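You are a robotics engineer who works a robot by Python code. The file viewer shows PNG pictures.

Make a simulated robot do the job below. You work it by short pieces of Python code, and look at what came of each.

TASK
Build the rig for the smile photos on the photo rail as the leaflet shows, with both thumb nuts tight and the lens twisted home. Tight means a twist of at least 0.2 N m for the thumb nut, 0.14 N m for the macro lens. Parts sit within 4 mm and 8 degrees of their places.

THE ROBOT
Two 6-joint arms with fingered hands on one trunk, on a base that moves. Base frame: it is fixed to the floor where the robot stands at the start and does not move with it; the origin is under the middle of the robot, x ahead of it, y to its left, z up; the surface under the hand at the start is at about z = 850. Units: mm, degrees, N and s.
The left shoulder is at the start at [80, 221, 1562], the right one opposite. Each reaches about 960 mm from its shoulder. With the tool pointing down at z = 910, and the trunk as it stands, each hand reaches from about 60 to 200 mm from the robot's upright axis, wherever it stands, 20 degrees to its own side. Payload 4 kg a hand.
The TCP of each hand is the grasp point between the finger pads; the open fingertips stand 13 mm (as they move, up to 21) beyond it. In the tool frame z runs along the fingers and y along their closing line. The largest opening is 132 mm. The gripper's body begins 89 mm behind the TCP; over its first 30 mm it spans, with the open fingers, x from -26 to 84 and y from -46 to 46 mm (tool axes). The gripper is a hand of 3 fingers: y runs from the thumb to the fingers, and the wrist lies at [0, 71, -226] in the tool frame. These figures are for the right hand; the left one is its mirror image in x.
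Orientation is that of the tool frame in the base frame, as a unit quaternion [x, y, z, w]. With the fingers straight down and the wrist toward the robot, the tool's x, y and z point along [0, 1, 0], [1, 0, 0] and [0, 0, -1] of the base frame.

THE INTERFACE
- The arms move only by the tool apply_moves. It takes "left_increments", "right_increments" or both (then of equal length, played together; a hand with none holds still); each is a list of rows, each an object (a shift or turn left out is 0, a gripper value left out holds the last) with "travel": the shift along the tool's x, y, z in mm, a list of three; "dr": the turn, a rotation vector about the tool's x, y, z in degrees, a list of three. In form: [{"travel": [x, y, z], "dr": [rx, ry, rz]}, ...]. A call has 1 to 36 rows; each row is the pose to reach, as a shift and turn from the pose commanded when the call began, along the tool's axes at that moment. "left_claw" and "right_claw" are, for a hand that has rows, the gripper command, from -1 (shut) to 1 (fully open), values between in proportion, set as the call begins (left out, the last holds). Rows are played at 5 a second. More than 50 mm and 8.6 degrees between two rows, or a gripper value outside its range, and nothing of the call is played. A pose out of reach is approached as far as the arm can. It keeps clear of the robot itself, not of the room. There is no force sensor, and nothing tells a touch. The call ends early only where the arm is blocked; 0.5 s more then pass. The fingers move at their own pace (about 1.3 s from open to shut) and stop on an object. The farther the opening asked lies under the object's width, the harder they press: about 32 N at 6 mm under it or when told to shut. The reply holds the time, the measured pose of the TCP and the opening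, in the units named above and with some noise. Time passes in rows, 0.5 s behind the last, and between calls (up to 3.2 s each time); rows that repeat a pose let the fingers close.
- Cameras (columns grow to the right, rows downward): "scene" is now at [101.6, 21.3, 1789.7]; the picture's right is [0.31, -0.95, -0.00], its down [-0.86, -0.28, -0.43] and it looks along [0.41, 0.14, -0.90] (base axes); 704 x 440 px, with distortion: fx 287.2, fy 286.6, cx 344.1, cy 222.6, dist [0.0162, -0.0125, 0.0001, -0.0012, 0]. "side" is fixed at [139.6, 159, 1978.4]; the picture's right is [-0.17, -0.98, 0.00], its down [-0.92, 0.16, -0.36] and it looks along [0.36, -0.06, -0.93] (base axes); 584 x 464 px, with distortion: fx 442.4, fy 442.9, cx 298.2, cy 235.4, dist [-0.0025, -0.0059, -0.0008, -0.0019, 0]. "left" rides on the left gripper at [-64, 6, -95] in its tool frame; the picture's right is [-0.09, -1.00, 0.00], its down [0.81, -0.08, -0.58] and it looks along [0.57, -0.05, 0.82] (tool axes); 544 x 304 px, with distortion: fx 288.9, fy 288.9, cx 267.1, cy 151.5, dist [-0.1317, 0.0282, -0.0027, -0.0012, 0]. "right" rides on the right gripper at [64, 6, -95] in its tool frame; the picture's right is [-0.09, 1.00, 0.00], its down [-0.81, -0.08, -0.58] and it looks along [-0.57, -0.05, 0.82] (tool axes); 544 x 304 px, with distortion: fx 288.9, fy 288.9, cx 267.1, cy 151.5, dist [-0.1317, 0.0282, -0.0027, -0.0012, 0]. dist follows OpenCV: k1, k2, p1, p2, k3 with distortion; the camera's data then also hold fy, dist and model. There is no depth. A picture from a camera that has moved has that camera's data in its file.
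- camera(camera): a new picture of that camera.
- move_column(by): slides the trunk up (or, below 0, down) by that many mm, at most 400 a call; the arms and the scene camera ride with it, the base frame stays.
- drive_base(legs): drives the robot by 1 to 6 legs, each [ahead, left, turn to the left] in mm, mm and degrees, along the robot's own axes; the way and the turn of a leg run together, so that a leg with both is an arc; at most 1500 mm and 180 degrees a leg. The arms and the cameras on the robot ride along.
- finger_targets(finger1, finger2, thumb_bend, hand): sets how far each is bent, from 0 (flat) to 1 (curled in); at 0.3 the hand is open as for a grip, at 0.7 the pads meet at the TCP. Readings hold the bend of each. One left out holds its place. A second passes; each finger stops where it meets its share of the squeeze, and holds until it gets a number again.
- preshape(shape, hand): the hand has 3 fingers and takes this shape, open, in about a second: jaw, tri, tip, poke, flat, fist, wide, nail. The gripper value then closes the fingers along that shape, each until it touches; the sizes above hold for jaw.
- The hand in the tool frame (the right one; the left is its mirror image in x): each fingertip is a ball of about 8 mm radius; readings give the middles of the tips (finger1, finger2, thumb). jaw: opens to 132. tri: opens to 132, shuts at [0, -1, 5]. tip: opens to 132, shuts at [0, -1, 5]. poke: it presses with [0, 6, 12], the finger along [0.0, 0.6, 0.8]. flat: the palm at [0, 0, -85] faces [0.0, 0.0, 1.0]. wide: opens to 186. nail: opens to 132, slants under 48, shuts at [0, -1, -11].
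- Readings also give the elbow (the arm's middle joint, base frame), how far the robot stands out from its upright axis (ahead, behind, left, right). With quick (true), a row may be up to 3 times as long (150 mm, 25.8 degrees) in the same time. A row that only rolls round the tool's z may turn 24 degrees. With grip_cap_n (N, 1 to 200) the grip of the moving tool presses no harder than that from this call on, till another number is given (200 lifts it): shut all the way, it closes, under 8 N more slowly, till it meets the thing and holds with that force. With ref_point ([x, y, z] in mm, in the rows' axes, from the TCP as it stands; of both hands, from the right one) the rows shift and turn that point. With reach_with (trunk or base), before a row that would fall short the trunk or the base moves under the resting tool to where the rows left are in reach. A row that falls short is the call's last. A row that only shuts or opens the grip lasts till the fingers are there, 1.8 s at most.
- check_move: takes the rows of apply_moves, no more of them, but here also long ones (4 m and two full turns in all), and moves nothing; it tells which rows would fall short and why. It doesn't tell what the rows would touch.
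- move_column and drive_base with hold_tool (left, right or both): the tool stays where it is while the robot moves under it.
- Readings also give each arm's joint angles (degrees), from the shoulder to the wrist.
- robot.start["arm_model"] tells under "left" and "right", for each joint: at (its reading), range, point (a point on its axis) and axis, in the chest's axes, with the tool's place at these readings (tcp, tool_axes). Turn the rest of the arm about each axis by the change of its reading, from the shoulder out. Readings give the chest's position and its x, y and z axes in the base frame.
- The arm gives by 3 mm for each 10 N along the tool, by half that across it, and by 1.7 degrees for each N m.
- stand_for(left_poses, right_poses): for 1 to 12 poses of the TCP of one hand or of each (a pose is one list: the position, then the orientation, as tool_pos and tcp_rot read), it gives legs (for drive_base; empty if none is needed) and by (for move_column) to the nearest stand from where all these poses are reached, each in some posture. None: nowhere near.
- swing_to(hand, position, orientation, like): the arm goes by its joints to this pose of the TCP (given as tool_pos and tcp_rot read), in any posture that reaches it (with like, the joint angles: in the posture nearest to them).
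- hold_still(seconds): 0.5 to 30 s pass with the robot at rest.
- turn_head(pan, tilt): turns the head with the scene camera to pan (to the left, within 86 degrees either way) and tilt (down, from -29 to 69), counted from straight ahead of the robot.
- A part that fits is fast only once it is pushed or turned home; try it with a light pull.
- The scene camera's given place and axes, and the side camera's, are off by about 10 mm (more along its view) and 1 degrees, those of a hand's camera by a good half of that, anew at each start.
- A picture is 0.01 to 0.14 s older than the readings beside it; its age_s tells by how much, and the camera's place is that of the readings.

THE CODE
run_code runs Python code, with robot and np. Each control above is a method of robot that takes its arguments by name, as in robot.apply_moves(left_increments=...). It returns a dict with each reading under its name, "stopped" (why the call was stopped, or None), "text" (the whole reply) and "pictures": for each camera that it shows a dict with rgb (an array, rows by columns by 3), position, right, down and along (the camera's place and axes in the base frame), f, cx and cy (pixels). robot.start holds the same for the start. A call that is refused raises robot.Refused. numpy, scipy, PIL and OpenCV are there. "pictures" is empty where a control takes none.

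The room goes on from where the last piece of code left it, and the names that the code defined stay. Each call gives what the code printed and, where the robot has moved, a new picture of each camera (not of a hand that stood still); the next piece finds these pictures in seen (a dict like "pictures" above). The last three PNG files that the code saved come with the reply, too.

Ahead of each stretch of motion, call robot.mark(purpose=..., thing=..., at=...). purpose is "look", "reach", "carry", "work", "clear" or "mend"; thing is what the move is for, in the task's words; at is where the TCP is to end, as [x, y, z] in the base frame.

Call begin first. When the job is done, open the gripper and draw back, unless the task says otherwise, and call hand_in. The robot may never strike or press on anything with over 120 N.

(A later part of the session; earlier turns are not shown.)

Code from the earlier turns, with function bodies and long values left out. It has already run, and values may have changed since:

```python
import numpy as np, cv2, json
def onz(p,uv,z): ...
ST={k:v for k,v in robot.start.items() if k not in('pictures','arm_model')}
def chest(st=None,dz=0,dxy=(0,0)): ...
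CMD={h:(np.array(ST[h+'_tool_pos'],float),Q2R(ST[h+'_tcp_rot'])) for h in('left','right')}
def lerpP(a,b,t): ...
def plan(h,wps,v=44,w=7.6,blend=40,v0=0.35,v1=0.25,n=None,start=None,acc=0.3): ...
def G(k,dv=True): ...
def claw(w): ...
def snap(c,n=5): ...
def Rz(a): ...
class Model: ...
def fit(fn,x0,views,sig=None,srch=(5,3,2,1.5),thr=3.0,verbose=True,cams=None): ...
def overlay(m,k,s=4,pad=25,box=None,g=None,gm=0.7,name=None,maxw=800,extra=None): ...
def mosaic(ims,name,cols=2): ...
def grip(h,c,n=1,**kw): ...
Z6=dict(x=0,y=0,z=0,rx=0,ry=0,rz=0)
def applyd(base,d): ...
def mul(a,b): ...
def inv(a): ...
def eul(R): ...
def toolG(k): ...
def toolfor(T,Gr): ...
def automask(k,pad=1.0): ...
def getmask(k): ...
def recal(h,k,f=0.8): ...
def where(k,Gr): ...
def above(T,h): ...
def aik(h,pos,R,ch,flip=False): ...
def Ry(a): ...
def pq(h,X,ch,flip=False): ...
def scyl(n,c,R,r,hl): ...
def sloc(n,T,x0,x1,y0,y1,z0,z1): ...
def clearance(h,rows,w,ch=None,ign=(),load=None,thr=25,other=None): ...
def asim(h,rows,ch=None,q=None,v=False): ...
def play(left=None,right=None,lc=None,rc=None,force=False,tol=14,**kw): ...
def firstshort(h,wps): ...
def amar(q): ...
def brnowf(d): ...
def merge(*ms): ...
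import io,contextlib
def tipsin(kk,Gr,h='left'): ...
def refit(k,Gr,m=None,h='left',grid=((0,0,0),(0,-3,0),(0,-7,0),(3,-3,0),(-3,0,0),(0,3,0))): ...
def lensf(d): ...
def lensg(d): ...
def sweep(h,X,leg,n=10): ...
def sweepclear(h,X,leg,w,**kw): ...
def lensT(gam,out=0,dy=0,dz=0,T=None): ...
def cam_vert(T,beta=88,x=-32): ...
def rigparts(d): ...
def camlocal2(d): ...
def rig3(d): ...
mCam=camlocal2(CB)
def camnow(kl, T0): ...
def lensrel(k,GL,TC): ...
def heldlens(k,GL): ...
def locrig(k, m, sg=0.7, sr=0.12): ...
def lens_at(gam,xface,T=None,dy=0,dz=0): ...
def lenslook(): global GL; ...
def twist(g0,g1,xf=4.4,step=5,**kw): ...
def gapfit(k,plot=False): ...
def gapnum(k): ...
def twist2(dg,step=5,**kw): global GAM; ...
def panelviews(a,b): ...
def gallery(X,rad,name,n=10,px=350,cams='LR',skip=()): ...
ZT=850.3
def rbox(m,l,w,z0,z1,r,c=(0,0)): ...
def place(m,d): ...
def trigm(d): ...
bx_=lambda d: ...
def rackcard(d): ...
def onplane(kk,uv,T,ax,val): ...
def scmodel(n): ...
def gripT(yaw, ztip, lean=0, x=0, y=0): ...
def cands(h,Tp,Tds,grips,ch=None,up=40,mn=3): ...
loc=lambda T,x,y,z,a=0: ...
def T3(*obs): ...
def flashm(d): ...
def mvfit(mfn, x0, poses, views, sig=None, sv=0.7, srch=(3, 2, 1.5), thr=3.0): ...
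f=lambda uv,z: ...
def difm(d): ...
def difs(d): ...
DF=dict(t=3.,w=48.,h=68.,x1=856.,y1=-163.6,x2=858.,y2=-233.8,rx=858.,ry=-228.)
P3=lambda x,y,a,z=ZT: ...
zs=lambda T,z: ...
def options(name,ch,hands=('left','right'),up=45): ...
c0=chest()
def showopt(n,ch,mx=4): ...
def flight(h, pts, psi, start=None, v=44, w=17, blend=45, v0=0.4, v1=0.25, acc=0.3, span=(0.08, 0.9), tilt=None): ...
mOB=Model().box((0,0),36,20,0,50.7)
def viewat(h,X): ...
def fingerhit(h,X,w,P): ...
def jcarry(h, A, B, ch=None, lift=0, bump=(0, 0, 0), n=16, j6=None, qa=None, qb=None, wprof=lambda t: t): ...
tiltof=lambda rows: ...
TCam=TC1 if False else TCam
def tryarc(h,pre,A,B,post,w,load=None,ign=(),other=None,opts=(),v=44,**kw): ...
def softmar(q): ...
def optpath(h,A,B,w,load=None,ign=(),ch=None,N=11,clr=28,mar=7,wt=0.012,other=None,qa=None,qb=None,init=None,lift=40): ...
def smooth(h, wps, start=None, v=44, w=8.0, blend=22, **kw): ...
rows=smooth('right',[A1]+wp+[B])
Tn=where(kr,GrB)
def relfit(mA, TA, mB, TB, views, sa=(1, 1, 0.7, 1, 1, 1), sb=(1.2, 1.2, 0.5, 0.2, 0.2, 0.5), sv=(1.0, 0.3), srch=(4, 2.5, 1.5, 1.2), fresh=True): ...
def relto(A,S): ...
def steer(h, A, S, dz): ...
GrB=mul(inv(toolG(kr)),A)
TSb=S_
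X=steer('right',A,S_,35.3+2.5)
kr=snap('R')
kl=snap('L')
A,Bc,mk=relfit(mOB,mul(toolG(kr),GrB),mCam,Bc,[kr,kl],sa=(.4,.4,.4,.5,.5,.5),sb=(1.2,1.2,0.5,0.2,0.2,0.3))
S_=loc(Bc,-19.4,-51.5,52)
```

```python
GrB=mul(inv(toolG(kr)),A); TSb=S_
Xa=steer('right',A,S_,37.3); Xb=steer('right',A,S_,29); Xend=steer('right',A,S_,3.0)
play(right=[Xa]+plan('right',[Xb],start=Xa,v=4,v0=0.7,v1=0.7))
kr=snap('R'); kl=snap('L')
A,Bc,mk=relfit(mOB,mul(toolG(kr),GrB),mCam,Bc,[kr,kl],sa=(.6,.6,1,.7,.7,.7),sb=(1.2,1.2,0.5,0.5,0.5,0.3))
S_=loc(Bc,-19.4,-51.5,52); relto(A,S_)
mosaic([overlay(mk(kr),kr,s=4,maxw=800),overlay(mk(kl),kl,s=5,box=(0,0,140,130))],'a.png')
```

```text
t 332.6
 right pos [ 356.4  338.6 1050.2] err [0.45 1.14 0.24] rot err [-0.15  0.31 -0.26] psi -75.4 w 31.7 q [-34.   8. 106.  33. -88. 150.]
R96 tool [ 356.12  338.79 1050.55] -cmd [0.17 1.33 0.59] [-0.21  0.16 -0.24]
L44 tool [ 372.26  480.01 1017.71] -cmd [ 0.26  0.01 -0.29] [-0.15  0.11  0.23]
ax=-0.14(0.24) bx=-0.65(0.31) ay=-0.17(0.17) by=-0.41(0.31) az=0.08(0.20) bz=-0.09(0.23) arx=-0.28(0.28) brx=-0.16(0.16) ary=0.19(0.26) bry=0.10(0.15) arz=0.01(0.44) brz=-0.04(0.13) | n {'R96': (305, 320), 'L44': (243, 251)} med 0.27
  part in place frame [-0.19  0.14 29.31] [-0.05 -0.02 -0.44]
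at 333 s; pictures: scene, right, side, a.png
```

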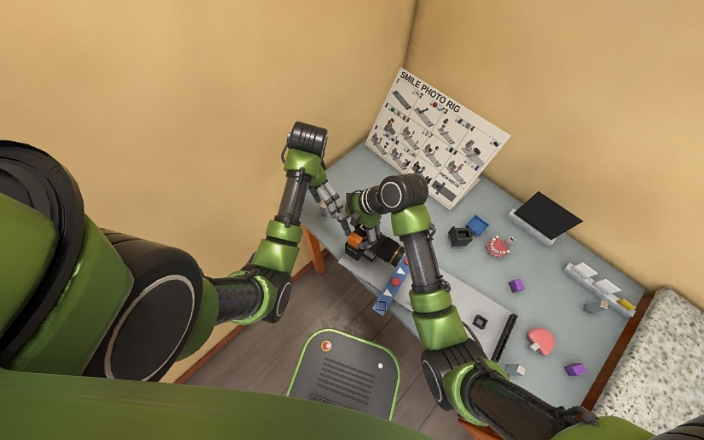

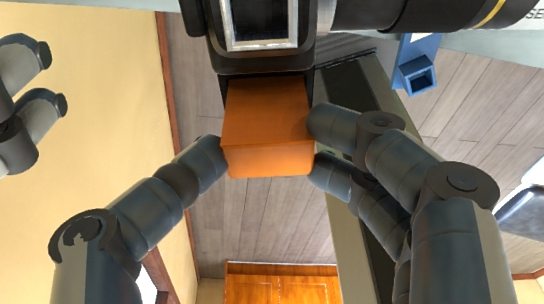

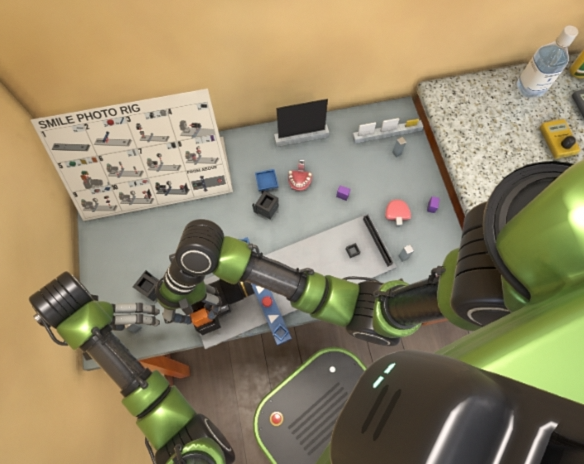

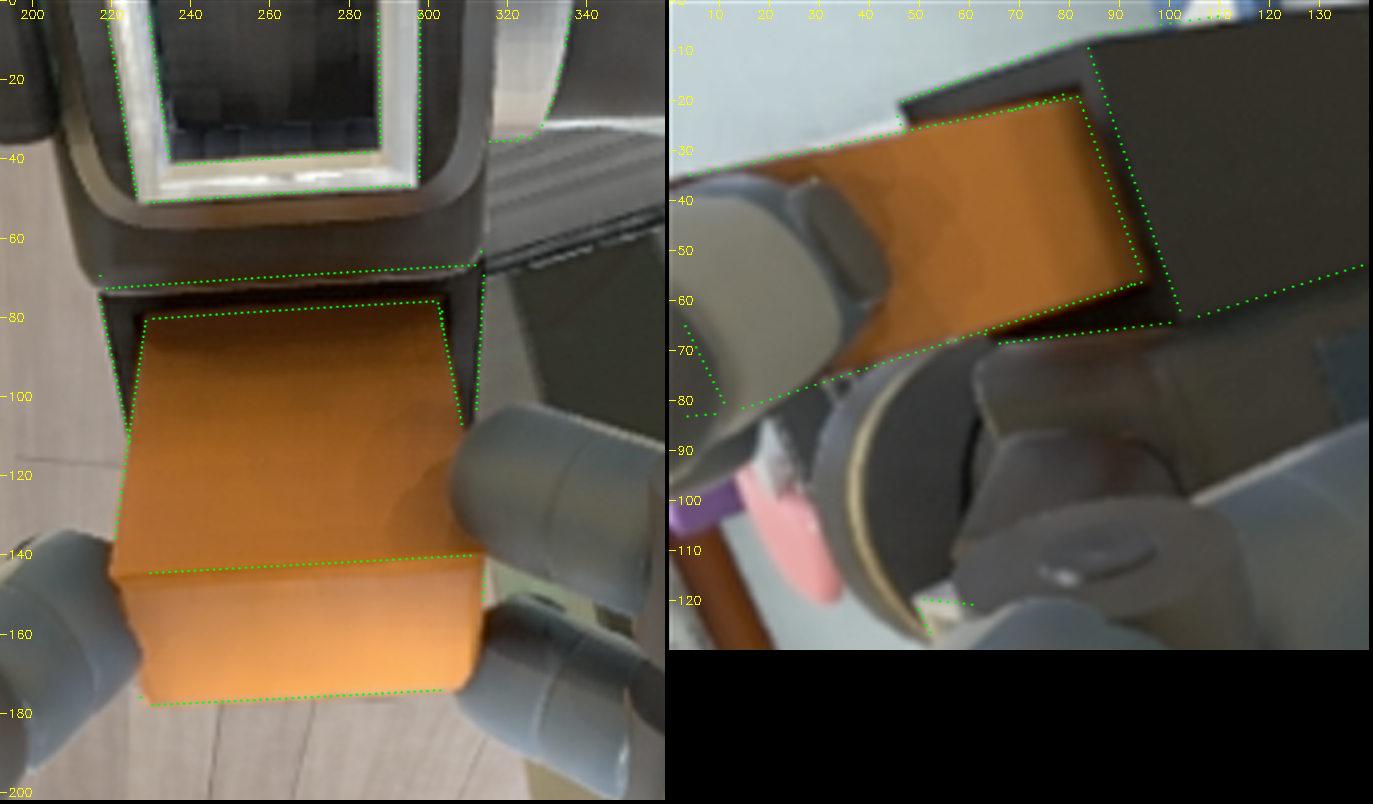

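```python
Xend=(CMD['right'][0]+[0,0,-27.0],CMD['right'][1])
play(right=plan('right',[Xend],v=8,v0=0.6,v1=0.4))
kr=snap('R'); kl=snap('L')
A,Bc,mk=relfit(mOB,mul(toolG(kr),GrB),mCam,Bc,[kr,kl],sa=(.6,.6,1,.7,.7,.7),sb=(1.2,1.2,0.5,0.5,0.5,0.3))
S_=loc(Bc,-19.4,-51.5,52); r_=relto(A,S_)
if r_[0][2]<4:
    robot.mark(purpose='clear',thing='orange battery',at=(CMD['right'][0]+[0,0,50]).round().tolist())
    grip('right',claw(46))
    kr=snap('R'); kl=snap('L')
    A,Bc,mk=relfit(mOB,above(A,-2),mCam,Bc,[kr,kl],sa=(.6,.6,3,.7,.7,.7),sb=(1.2,1.2,0.5,0.5,0.5,0.3),srch=(6,4,2.5,1.5))
    S_=loc(Bc,-19.4,-51.5,52); r_=relto(A,S_)
mosaic([overlay(mk(kr),kr,s=4,maxw=800),overlay(mk(kl),kl,s=5,box=(0,0,140,130))],'a.png')
```

```text
t 333.9
 right pos [ 356.   338.9 1026.2] err [0.05 1.44 3.24] rot err [-0.24 -0.06 -0.48] psi -75.7 w 31.9 q [-34.   7. 103.  33. -85. 148.]
R97 tool [ 355.91  339.33 1025.94] -cmd [-0.04  1.87  2.98] [-0.22  0.04 -0.38]
L45 tool [ 370.78  478.73 1017.33] -cmd [-1.22 -1.27 -0.67] [-0.08  0.08  0.29]
ax=-0.53(0.32) bx=-0.89(0.28) ay=0.03(0.28) by=0.10(0.28) az=-0.18(0.17) bz=-0.32(0.14) arx=-0.25(0.36) brx=-0.28(0.14) ary=0.03(0.31) bry=0.53(0.13) arz=0.24(0.40) brz=-0.27(0.12) | n {'R97': (350, 383), 'L45': (215, 248)} med 0.27
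  part in place frame [-0.3   0.21  4.3 ] [0.3  0.09 0.42]
at 334 s; pictures: scene, right, side, a.png
```

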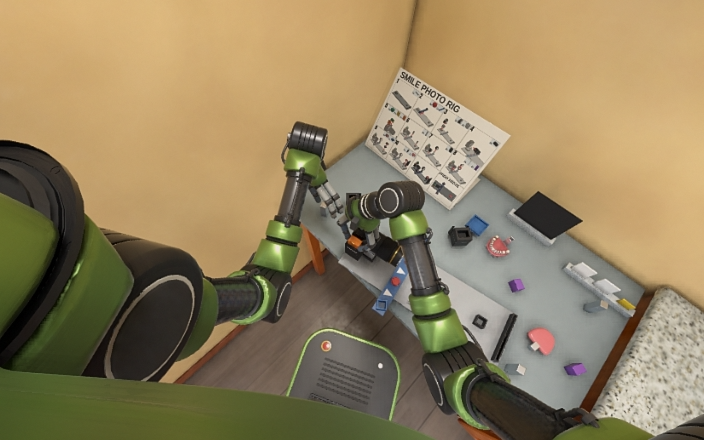

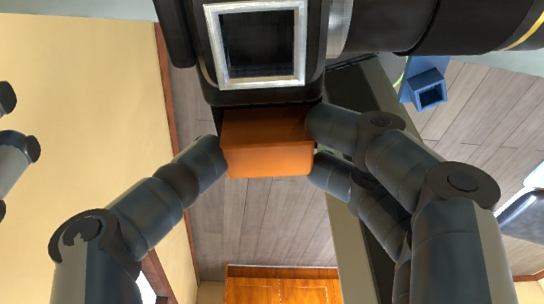

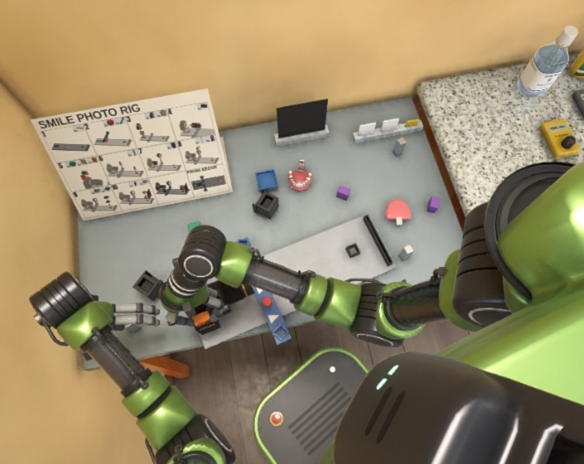

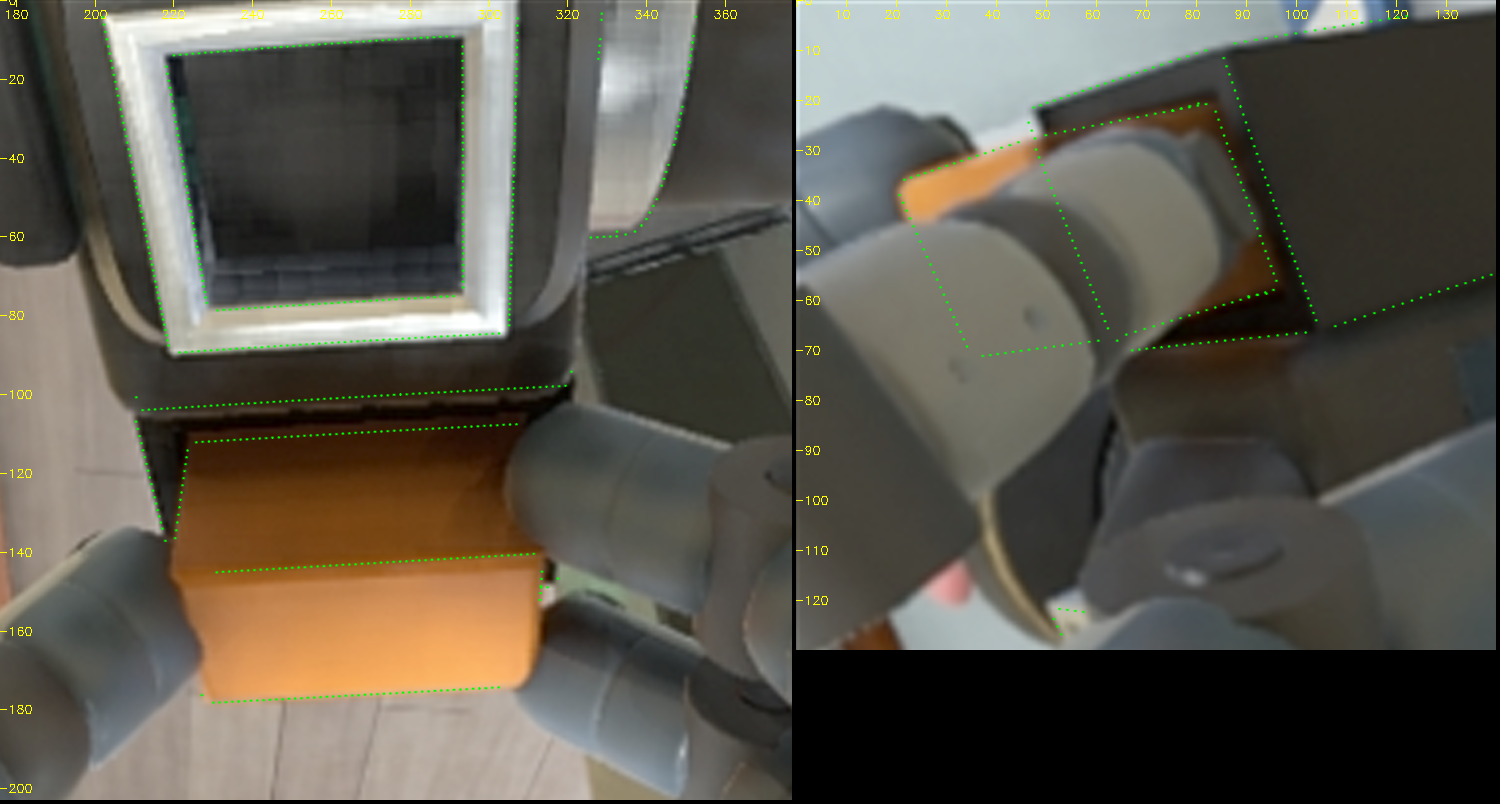

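```python
robot.mark(purpose='clear',thing='orange battery',at=(CMD['right'][0]+[0,0,50]).round().tolist())
play(right=[above(CMD['right'],2.5)],rc=claw(48))
kr=snap('R'); kl=snap('L')
for dz in(0,-4):
    A2,Bc2,mk=relfit(mOB,above(A,dz),mCam,Bc,[kr,kl],sa=(.6,.6,3,.7,.7,.7),sb=(1.2,1.2,0.5,0.5,0.5,0.3),srch=(5,3,2.5,1.5))
    r_=relto(A2,loc(Bc2,-19.4,-51.5,52))
mosaic([overlay(mk(kr),kr,s=4,maxw=800),overlay(mk(kl),kl,s=5,box=(0,0,140,130))],'a.png')
```

```text
t 334.7
 right pos [ 356.   338.7 1026.1] err [0.05 1.24 0.64] rot err [-0.36  0.04 -0.36] psi -75.5 w 38.7 q [-34.   7. 104.  33. -85. 148.]
R98 tool [ 356.05  339.11 1025.95] -cmd [0.1  1.65 0.49] [-0.22  0.14 -0.3 ]
L46 tool [ 372.38  480.94 1017.83] -cmd [ 0.38  0.94 -0.17] [-0.09  0.05  0.33]
ax=0.24(0.34) bx=1.07(0.22) ay=-0.17(0.29) by=-0.01(0.24) az=0.29(0.20) bz=-0.11(0.13) arx=-0.38(0.39) brx=-0.01(0.12) ary=-0.08(0.37) bry=-0.69(0.10) arz=-0.40(0.41) brz=-0.20(0.11) | n {'R98': (377, 413), 'L46': (212, 249)} med 0.26
  part in place frame [ 0.01 -0.04  5.36] [ 0.1  -0.13 -0.26]
ax=0.02(0.32) bx=1.00(0.22) ay=-0.15(0.29) by=-0.01(0.24) az=-0.58(0.17) bz=-0.08(0.13) arx=-0.21(0.36) brx=-0.01(0.12) ary=0.03(0.32) bry=-0.65(0.10) arz=-0.38(0.38) brz=-0.17(0.11) | n {'R98': (400, 404), 'L46': (211, 240)} med 0.23
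  part in place frame [-0.11 -0.18  0.41] [ 0.09  0.05 -0.28]
at 335 s; pictures: scene, right, side, a.png
```

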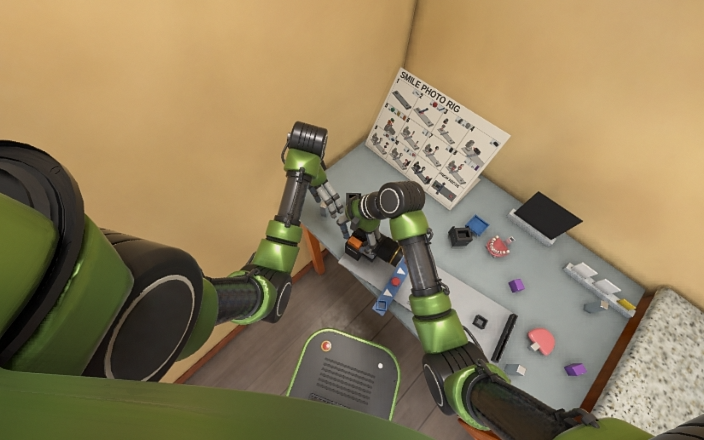

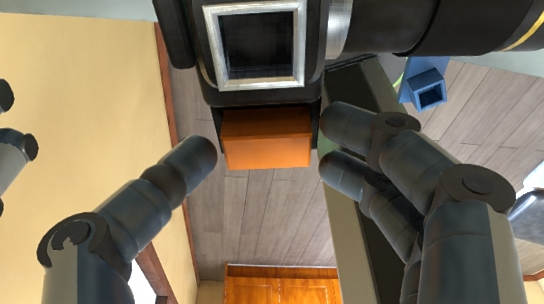

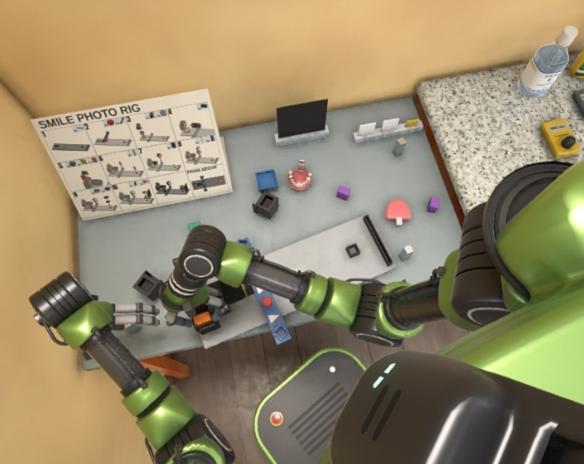

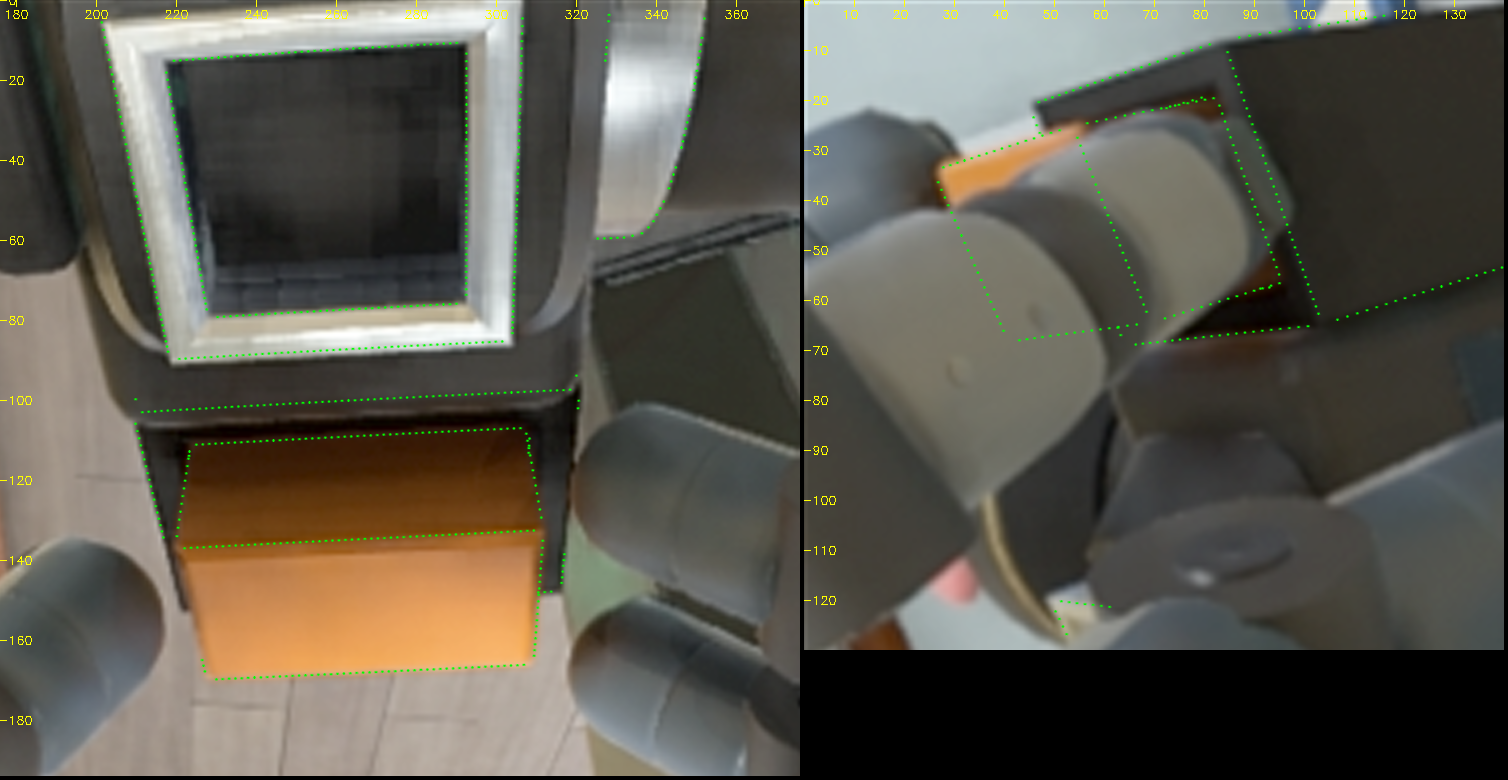

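```python
TCam=lerpP(TCam,Bc2,0.5); print(TCam[0],eul(TCam[1]))
sloc('obat',loc(TCam,-19.4,-51.5,52),-18,18,-10,10,0,51)
TCD=P3(862.9,-302,93.1,854.3)
for z in(1490,1505,1528):
    ch=(np.r_[c0[0][:2],z],c0[1]); print('z',z)
    for lean in(0,-8,-16,-24):
        Gt=gripT(90,35,lean); Xg=mul(TCD,Gt)
        print(lean,'pick',pq('right',Xg,ch),*['| a%d %s %s'%(a,pq('right',mul(loc(TCam,-19.4,42,72,a),Gt),ch),amar(aik('right',*mul(loc(TCam,-19.4,42,110,a),Gt),ch)).round()) for a in(0,180)])
```

```text
[408.5  331.82 917.75] [-76.62   0.02  -0.28]
z 1490
0 pick [51, 41, 37, 23, -42, 144] m21 | a0 [-29, 29, 80, 39, -132, 66] m-17 -21.0 | a180 [-42, 16, 100, -33, -92, -130] m23 19.0
-8 pick [48, 37, 43, 12, -40, 150] m22 | a0 [-27, 25, 85, 43, -130, 63] m-14 -19.0 | a180 [-44, 20, 94, -38, -95, -133] m19 15.0
-16 pick [45, 35, 46, 0, -38, 156] m15 | a0 [-24, 22, 90, 46, -127, 58] m-11 -15.0 | a180 [-45, 23, 87, -42, -98, -135] m16 12.0
-24 pick [42, 33, 46, -13, -35, 164] m8 | a0 [-21, 18, 93, 50, -123, 53] m-8 -12.0 | a180 [-47, 27, 79, -47, -101, -137] m14 10.0
z 1505
0 pick [51, 43, 30, 25, -38, 141] m14 | a0 [-29, 28, 78, 38, -130, 64] m-15 -20.0 | a180 [-42, 15, 99, -33, -90, -129] m25 20.0
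-8 pick [48, 38, 38, 13, -36, 149] m22 | a0 [-27, 25, 84, 41, -128, 61] m-12 -17.0 | a180 [-44, 19, 92, -38, -94, -131] m21 17.0
-16 pick [45, 36, 41, 0, -34, 156] m15 | a0 [-24, 21, 88, 45, -125, 56] m-9 -14.0 | a180 [-45, 23, 85, -42, -97, -134] m18 14.0
-24 pick [42, 35, 41, -15, -31, 166] m6 | a0 [-21, 18, 91, 49, -122, 51] m-6 -10.0 | a180 [-47, 27, 77, -46, -99, -135] m15 12.0
z 1528
0 pick none | a0 [-29, 28, 75, 36, -128, 62] m-12 -17.0 | a180 [-42, 14, 96, -33, -87, -127] m28 23.0
-8 pick [48, 43, 25, 16, -29, 145] m10 | a0 [-27, 24, 81, 40, -125, 58] m-10 -15.0 | a180 [-44, 18, 90, -38, -91, -129] m24 20.0
-16 pick [45, 39, 31, 0, -27, 156] m15 | a0 [-24, 20, 85, 44, -122, 53] m-7 -12.0 | a180 [-45, 22, 83, -42, -94, -131] m20 17.0
-24 pick [42, 38, 31, -18, -25, 170] m2 | a0 [-21, 17, 88, 48, -119, 48] m-4 -8.0 | a180 [-47, 26, 74, -46, -97, -133] m18 14.0
at 335 s; pictures: none, as the robot has not moved
```

```python
def route(h,pre,A,B,post,w,load=None,ign=(),ow=60,chk=True,**kw):
    oh='left' if h=='right' else 'right'
    wp=optpath(h,A,B,w,load,ign,other=(CMD[oh],ow),**kw); rows=smooth(h,list(pre)+[A]+wp+list(post))
    asim(h,rows); print('  tilt',max(tiltof(rows)),'top',int(max(r[0][2] for r in rows))); clearance(h,rows,w,load=load,ign=ign,other=([CMD[oh]],ow),thr=30)
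    if chk: print('  ',firstshort(h,rows[:36]))
    return rows
Gcd=gripT(90,34.5,-12); Xg=mul(TCD,Gcd); Xh=above(Xg,55)
print(pq('right',Xg,chest()),pq('right',Xh,chest())); clearance('right',[Xg],22,thr=30)
rows=route('right',[],above(CMD['right'],35),above(Xh,10),[Xh],48,clr=35)
```

```text
[46, 41, 28, 8, -27, 150] m12 [46, 35, 49, 6, -42, 154] m18
  right clear: slab 8 (tip@0), rack 9 (tip@0), card 9 (tip@0), nose 10 (tip@0), counter 20 (tip@0), table 27 (tip@0)
  right 27 rows, min margin 18 at 25, max dq 4, end [ 46.  35.  49.   6. -42. 154.]
  tilt 12 top 1078
  right clear: obat 11 (tip@0), hump 15 (tip@0), shoulder 16 (tip@0), cam 20 (tip@0), bg 22 (tip@18), shoe 24 (tip@0), backwall 25 (fing@18), nose 26 (tip@26), ring 30 (tip@0), counter 30 (tip@26), ARM 42 (fing/tip@0)
   (None, '')
at 335 s; pictures: scene, side
```

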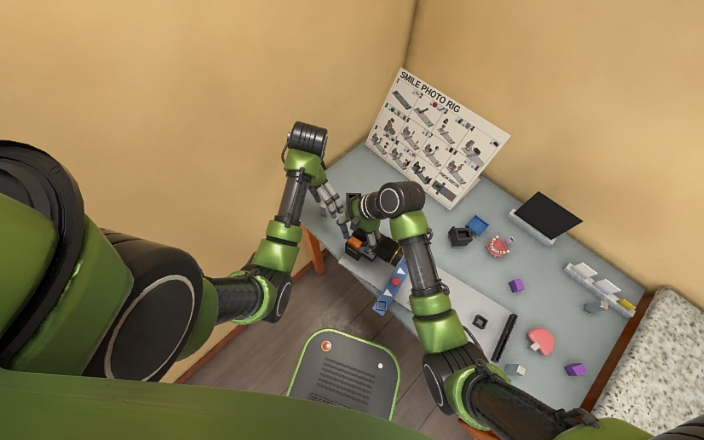

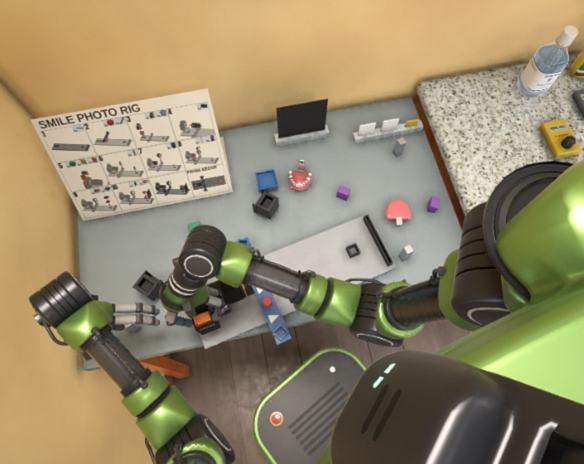

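```python
def route(h,pre,A,B,post,w,load=None,ign=(),ow=60,chk=True,lift=25,bump=0,N=11,**kw):
    oh='left' if h=='right' else 'right'; ch=kw.get('ch') or chest(); qa,qb=aik(h,*A,ch),aik(h,*B,ch)
    if qa[5]*qb[5]>0 and not bump:
        init=[aik(h,*above(lerpP(A,B,t),lift*np.sin(np.pi*t)),ch) for t in np.linspace(0,1,N+2)[1:-1]]
    else:
        sh=ch[0]+ch[1]@[0,221 if h=='left' else -221,0]; o=(A[0]+B[0])/2-sh; o[2]=0; o/=np.linalg.norm(o)
        init=[aik(h,*X,ch) for X in jcarry(h,A,B,ch,lift=lift,bump=o*bump,n=N+1,j6=-105)[:-1]]
    wp=optpath(h,A,B,w,load,ign,other=(CMD[oh],ow),init=init,N=N,**kw); rows=smooth(h,list(pre)+[A]+wp+list(post))
    asim(h,rows); print('  tilt',max(tiltof(rows)),[r[0].round().astype(int).tolist() for r in rows[::3]]); clearance(h,rows,w,load=load,ign=ign,other=([CMD[oh]],ow),thr=30)
    if chk: print('  ',firstshort(h,rows[:36]))
    return rows
rows=route('right',[],above(CMD['right'],35),above(Xh,10),[Xh],48,clr=35,chk=False)
```

```text
right 23 rows, min margin 18 at 22, max dq 8, end [ 46.  35.  49.   6. -42. 154.]
  tilt 12 [[356, 337, 1038], [409, 275, 1071], [497, 185, 1045], [582, 90, 1022], [662, -8, 1001], [740, -110, 983], [812, -215, 969], [861, -298, 957]]
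  right clear: obat 11 (tip@0), hump 15 (tip@0), shoulder 16 (tip@0), cam 20 (tip@0), shoe 24 (tip@0), nose 26 (tip@22), ring 29 (tip@0), counter 30 (tip@22), ARM 42 (fing/tip@0)
at 335 s; pictures: none, as the robot has not moved
```

```python
robot.mark(purpose='reach',thing='yellow card',at=Xg[0].round().tolist())
play(right=rows)
kr=snap('R'); automask(kr,0.3)
mCD=Model().box((0,0),37.5,3.2,0,40.5)
mm=merge(mCD.moved(*TCD),difs({**DF,'y1':-160,'y2':-230,'x2':859,'h':70}))
overlay(mm,kr,s=3,box=(0,0,544,304),maxw=1700,name='a.png');
```

```text
t 340.7
 right pos [ 861.4 -300.8  949.9] err [-1.45  0.27  1.7 ] rot err [-0.1  -0.09 -0.07] psi -177.0 w 47.7 q [ 46.  33.  53.   5. -44. 154.]
R99 tool [ 861.89 -300.41  949.64] -cmd [-0.96  0.66  1.44] [-0.12  0.01 -0.1 ]
at 341 s; pictures: scene, right, side, a.png
```

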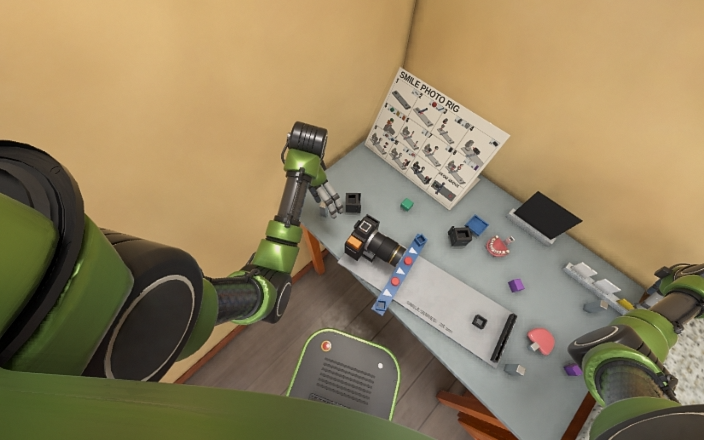

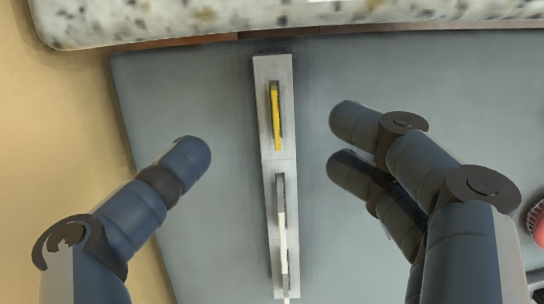

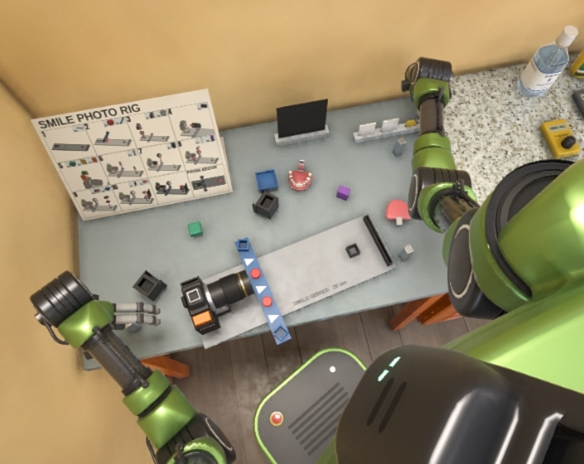

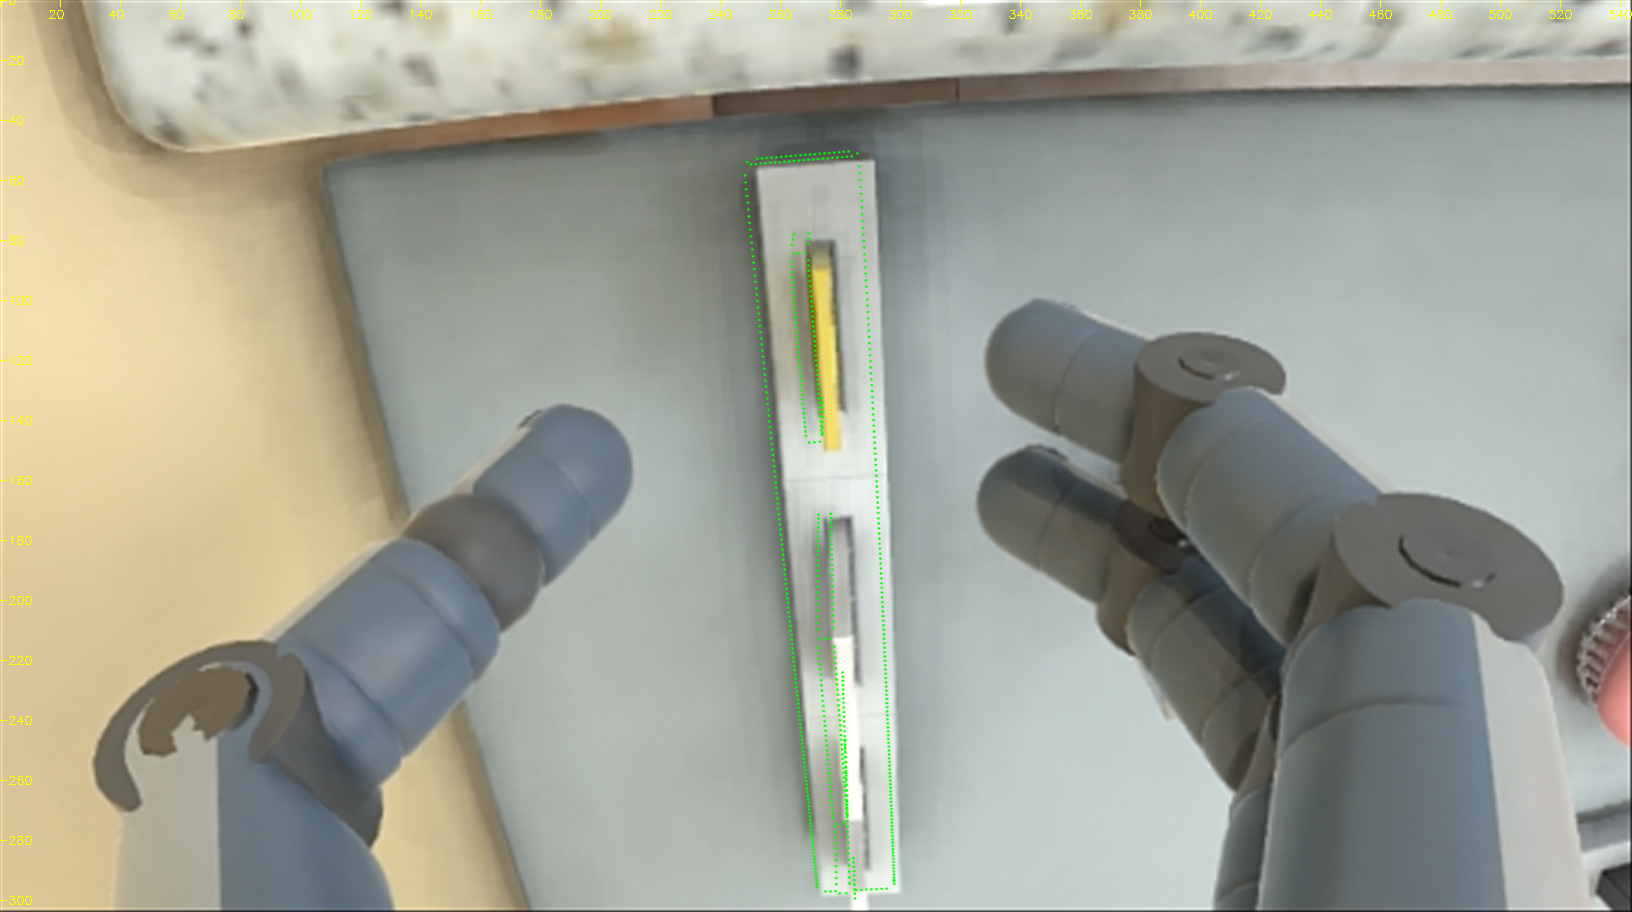

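```python
print(ST['chest position'])
print('slab edge',onz(G(kr),np.array([[280.,27.5]]),900))
def rackall(d):
    m=Model().box((0,d['yr']),d['rw'],d['rl'],0,d['zr'])
    m.box((d['xc'],0),d['tc'],d['wc'],4,d['hc'],bot=False)
    for n in '12': m.box((d['x'+n],d['y'+n]),d['td'],d['wd'],4,d['hd'],bot=False)
    return m
RK=dict(yr=76.,rw=24.,rl=212.,zr=20.,xc=0.,tc=3.,wc=36.,hc=44.5,x1=0.,y1=141.,x2=0.,y2=71.,td=3.,wd=48.,hd=70.)
for k in['R2','R6','R79']: print(k,getmask(k) is None)
RK,ps,mk=mvfit(rackall,RK,{'K':dict(x=860.,y=-300.5,a=3.)},{k:'K' for k in[kr,'R2','R6','R79']},sig={**{a:2 for a in RK},'xc':0.4,'x1':0.5,'x2':0.5,'tc':0.3,'td':0.3},sv=1.0,srch=(4,3,2,1.2))
mosaic([overlay(mk(k),k,s=5,pad=10,maxw=880) for k in[kr,'R2','R6','R79']],'a.png',2)
```

```text
[59.4, 55.8, 1528.1]
slab edge [[ 855.97 -350.06  900.  ]]
R2 False
R6 False
R79 False
yr=73.62(0.51) rw=24.14(0.14) rl=213.55(0.96) zr=21.44(0.15) xc=-0.13(0.12) tc=3.15(0.16) wc=36.00(0.53) hc=46.52(0.45) x1=0.03(0.18) y1=139.59(0.46) x2=-0.05(0.10) y2=69.99(0.35) td=3.48(0.13) wd=47.43(0.23) hd=70.20(0.27) Kx=858.60(0.66) Ky=-299.83(0.58) Ka=2.64(0.05) | n {'R99': (387, 399), 'R2': (214, 237), 'R6': (214, 231), 'R79': (227, 336)} med 0.20
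at 341 s; pictures: a.png
```

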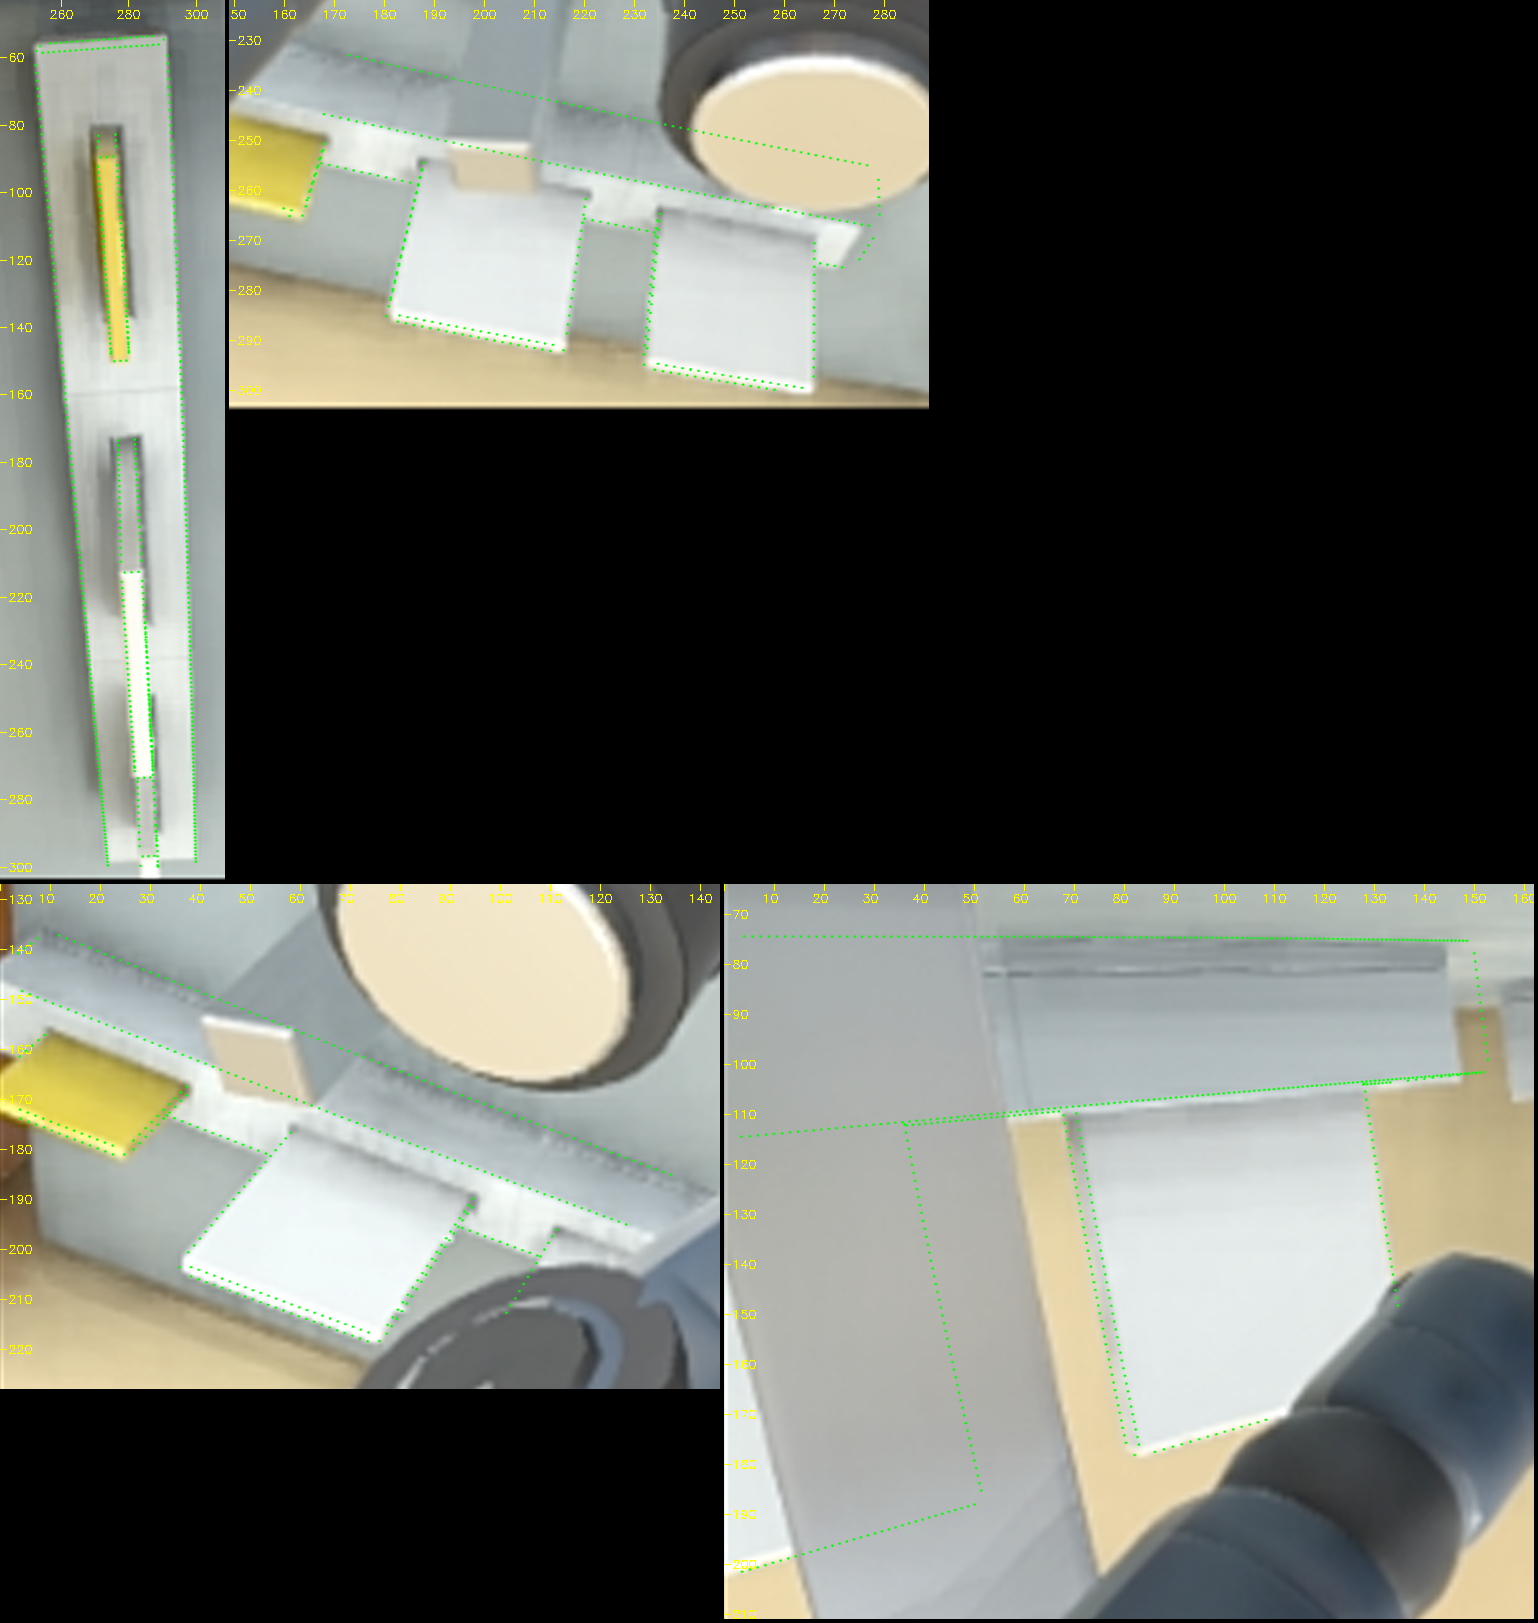

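```python
Tc=(np.array([856,-348.5,0]),Rz(2.7))
sloc('counter',Tc,-495,110,-900,-12,0,921); sloc('slab',Tc,-495,110,-20,0,893,909); scyl('nose',Tc[0]+Tc[1]@[-192,-12,909],Tc[1]@Ry(90),12,303)
d=fit(lambda d:place(rackall(RK),d),dict(**ps['K'],z=ZT),[kr],srch=(3,1.5),sig=dict(z=0.5)); TRK=P3(**d)
ZB=4.5; HCD=RK['hc']-ZB
mCD=Model().box((0,0),36,3.1,0,HCD); TCD=loc(TRK,RK['xc'],0,ZB,90); print(TCD[0])
TD1=loc(TRK,0,RK['y1'],ZB,0); TD2=loc(TRK,0,RK['y2'],ZB,0)
sloc('rack',TRK,-12,12,-33,180,0,21.5); sloc('dif1',TD1,-2,2,-24,24,0,66); sloc('dif2',TD2,-2,2,-24,24,0,66); sloc('card',TCD,-18,18,-2,2,0,HCD)
recal('right',kr)
Gcd=gripT(90,HCD-5.8,-12); Xg=mul(TCD,Gcd)
rows=plan('right',[above(Xg,25),Xg],v=20,w=4,blend=12,v0=0.4,v1=0.25)
asim('right',rows); clearance('right',rows,[36,24]+[18]*9,thr=20)
play(right=rows,rc=claw(18))
kr=snap('R'); automask(kr,0.3)
d=fit(lambda d:place(rackall(RK),d),d,[kr],srch=(4,2.5,1.5),sig=dict(z=0.7)); TRK=P3(**d); TCD=loc(TRK,RK['xc'],0,ZB,90)
print(tipsin(kr,mul(inv(toolG(kr)),TCD),'right'))
overlay(place(rackall(RK),d),kr,s=4,pad=60,maxw=1200,name='a.png');
```

```text
x=859.16(0.06) y=-300.12(0.16) a=2.64(0.04) z=850.00(0.32) | n {'R99': (387, 398)} med 0.18
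[ 859.03 -300.13  854.5 ]
  right 5 rows, min margin 18 at 0, max dq 5, end [ 46.  38.  35.   6. -31. 153.]
  right clear: card 7 (tip@4), rack 9 (tip@4)
t 342.2
 right pos [ 859.4 -298.6  895.1] err [ 0.41  0.59 -0.02] rot err [ 0.06  0.17 -0.21] psi -177.6 w 17.0 q [ 46.  37.  37.   6. -32. 153.]
R100 tool [ 858.51 -298.82  895.09] -cmd [-0.48  0.38 -0.03] [-0.06  0.17 -0.17]
x=859.17(0.04) y=-299.43(0.12) a=2.66(0.05) z=849.78(0.27) | n {'R100': (304, 320)} med 0.23
[[-12.3  16.4  39.1]
 [ 11.8  17.3  33.4]
 [ -0.3 -16.8  37.3]]
at 342 s; pictures: scene, right, side, a.png
```

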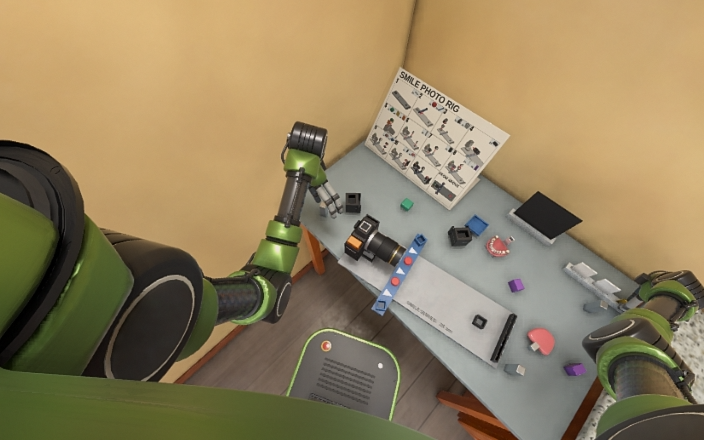

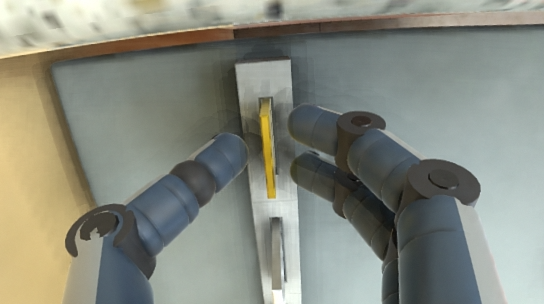

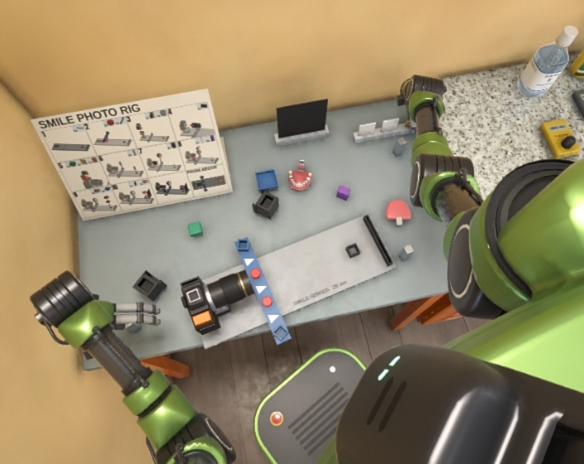

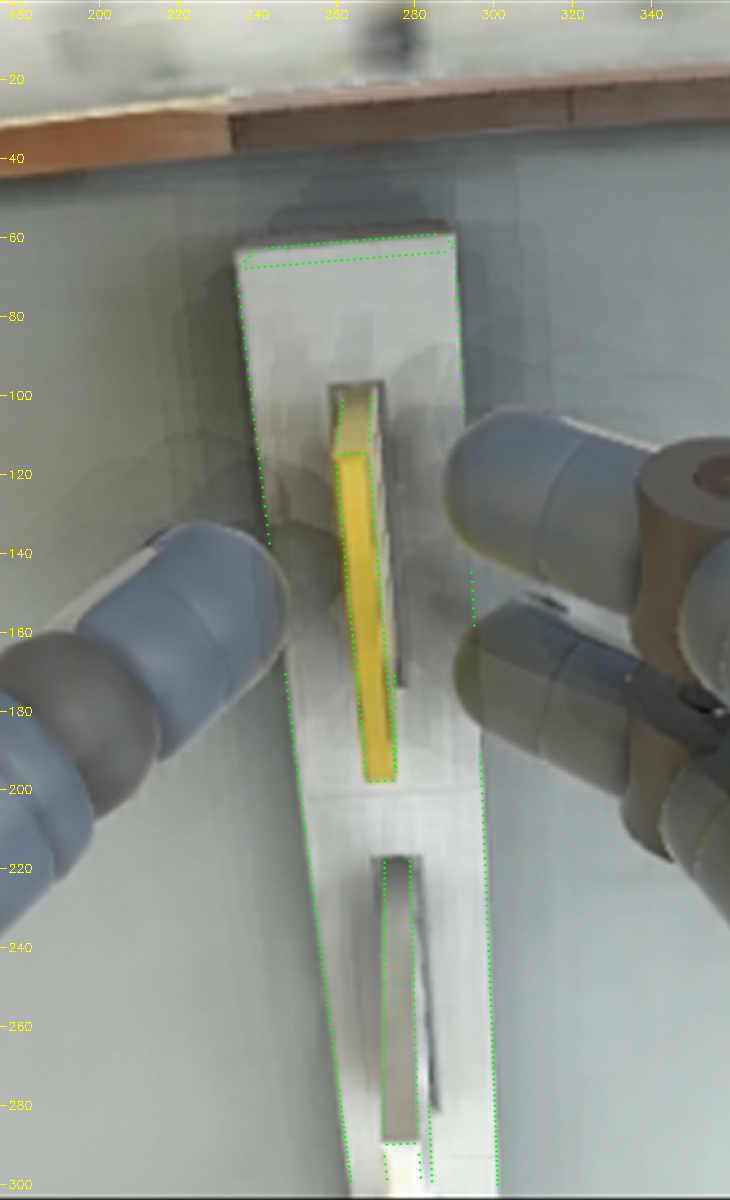

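```python
grip('right',-1,grip_cap_n=14)
kr=snap('R'); automask(kr,0.3)
mRK=rackall({**RK,'hc':5})
A,B_,mk=relfit(mCD,TCD,mRK,TRK,[kr],sa=(1,0.6,0.5,1,2,2),sb=(.6,.6,.4,.1,.1,.2))
relto(A,TCD); GrC=mul(inv(toolG(kr)),A); print(tipsin(kr,GrC,'right'))
overlay(mk(kr),kr,s=5,pad=40,maxw=1200,name='a.png');
```

```text
t 343.4
 right pos [ 859.2 -298.7  894.7] err [ 0.21  0.49 -0.42] rot err [ 0.06  0.17 -0.21] psi -177.6 w 0.4 q [ 46.  37.  37.   6. -32. 153.]
  tips [[12.5, 7.5, 5.9], [-11.3, 7.3, 5.1], [0.4, -7.0, 4.4]] [0.7, 0.7, 0.71]
R101 tool [ 858.29 -298.91  894.74] -cmd [-0.7   0.28 -0.38] [-0.06  0.19 -0.17]
ax=-0.39(0.57) bx=0.03(0.08) ay=0.19(0.46) by=0.08(0.13) az=0.07(0.45) bz=-0.03(0.28) arx=-0.42(0.68) brx=0.01(0.10) ary=-0.83(0.81) bry=-0.00(0.09) arz=1.59(0.43) brz=-0.01(0.07) | n {'R101': (223, 246)} med 0.18
  part in place frame [0.21 0.38 0.07] [ 1.59  0.47 -0.8 ]
[[-13.2   7.7  37.3]
 [ 10.3   6.9  33.3]
 [ -1.5  -7.1  36. ]]
at 343 s; pictures: scene, right, side, a.png
```

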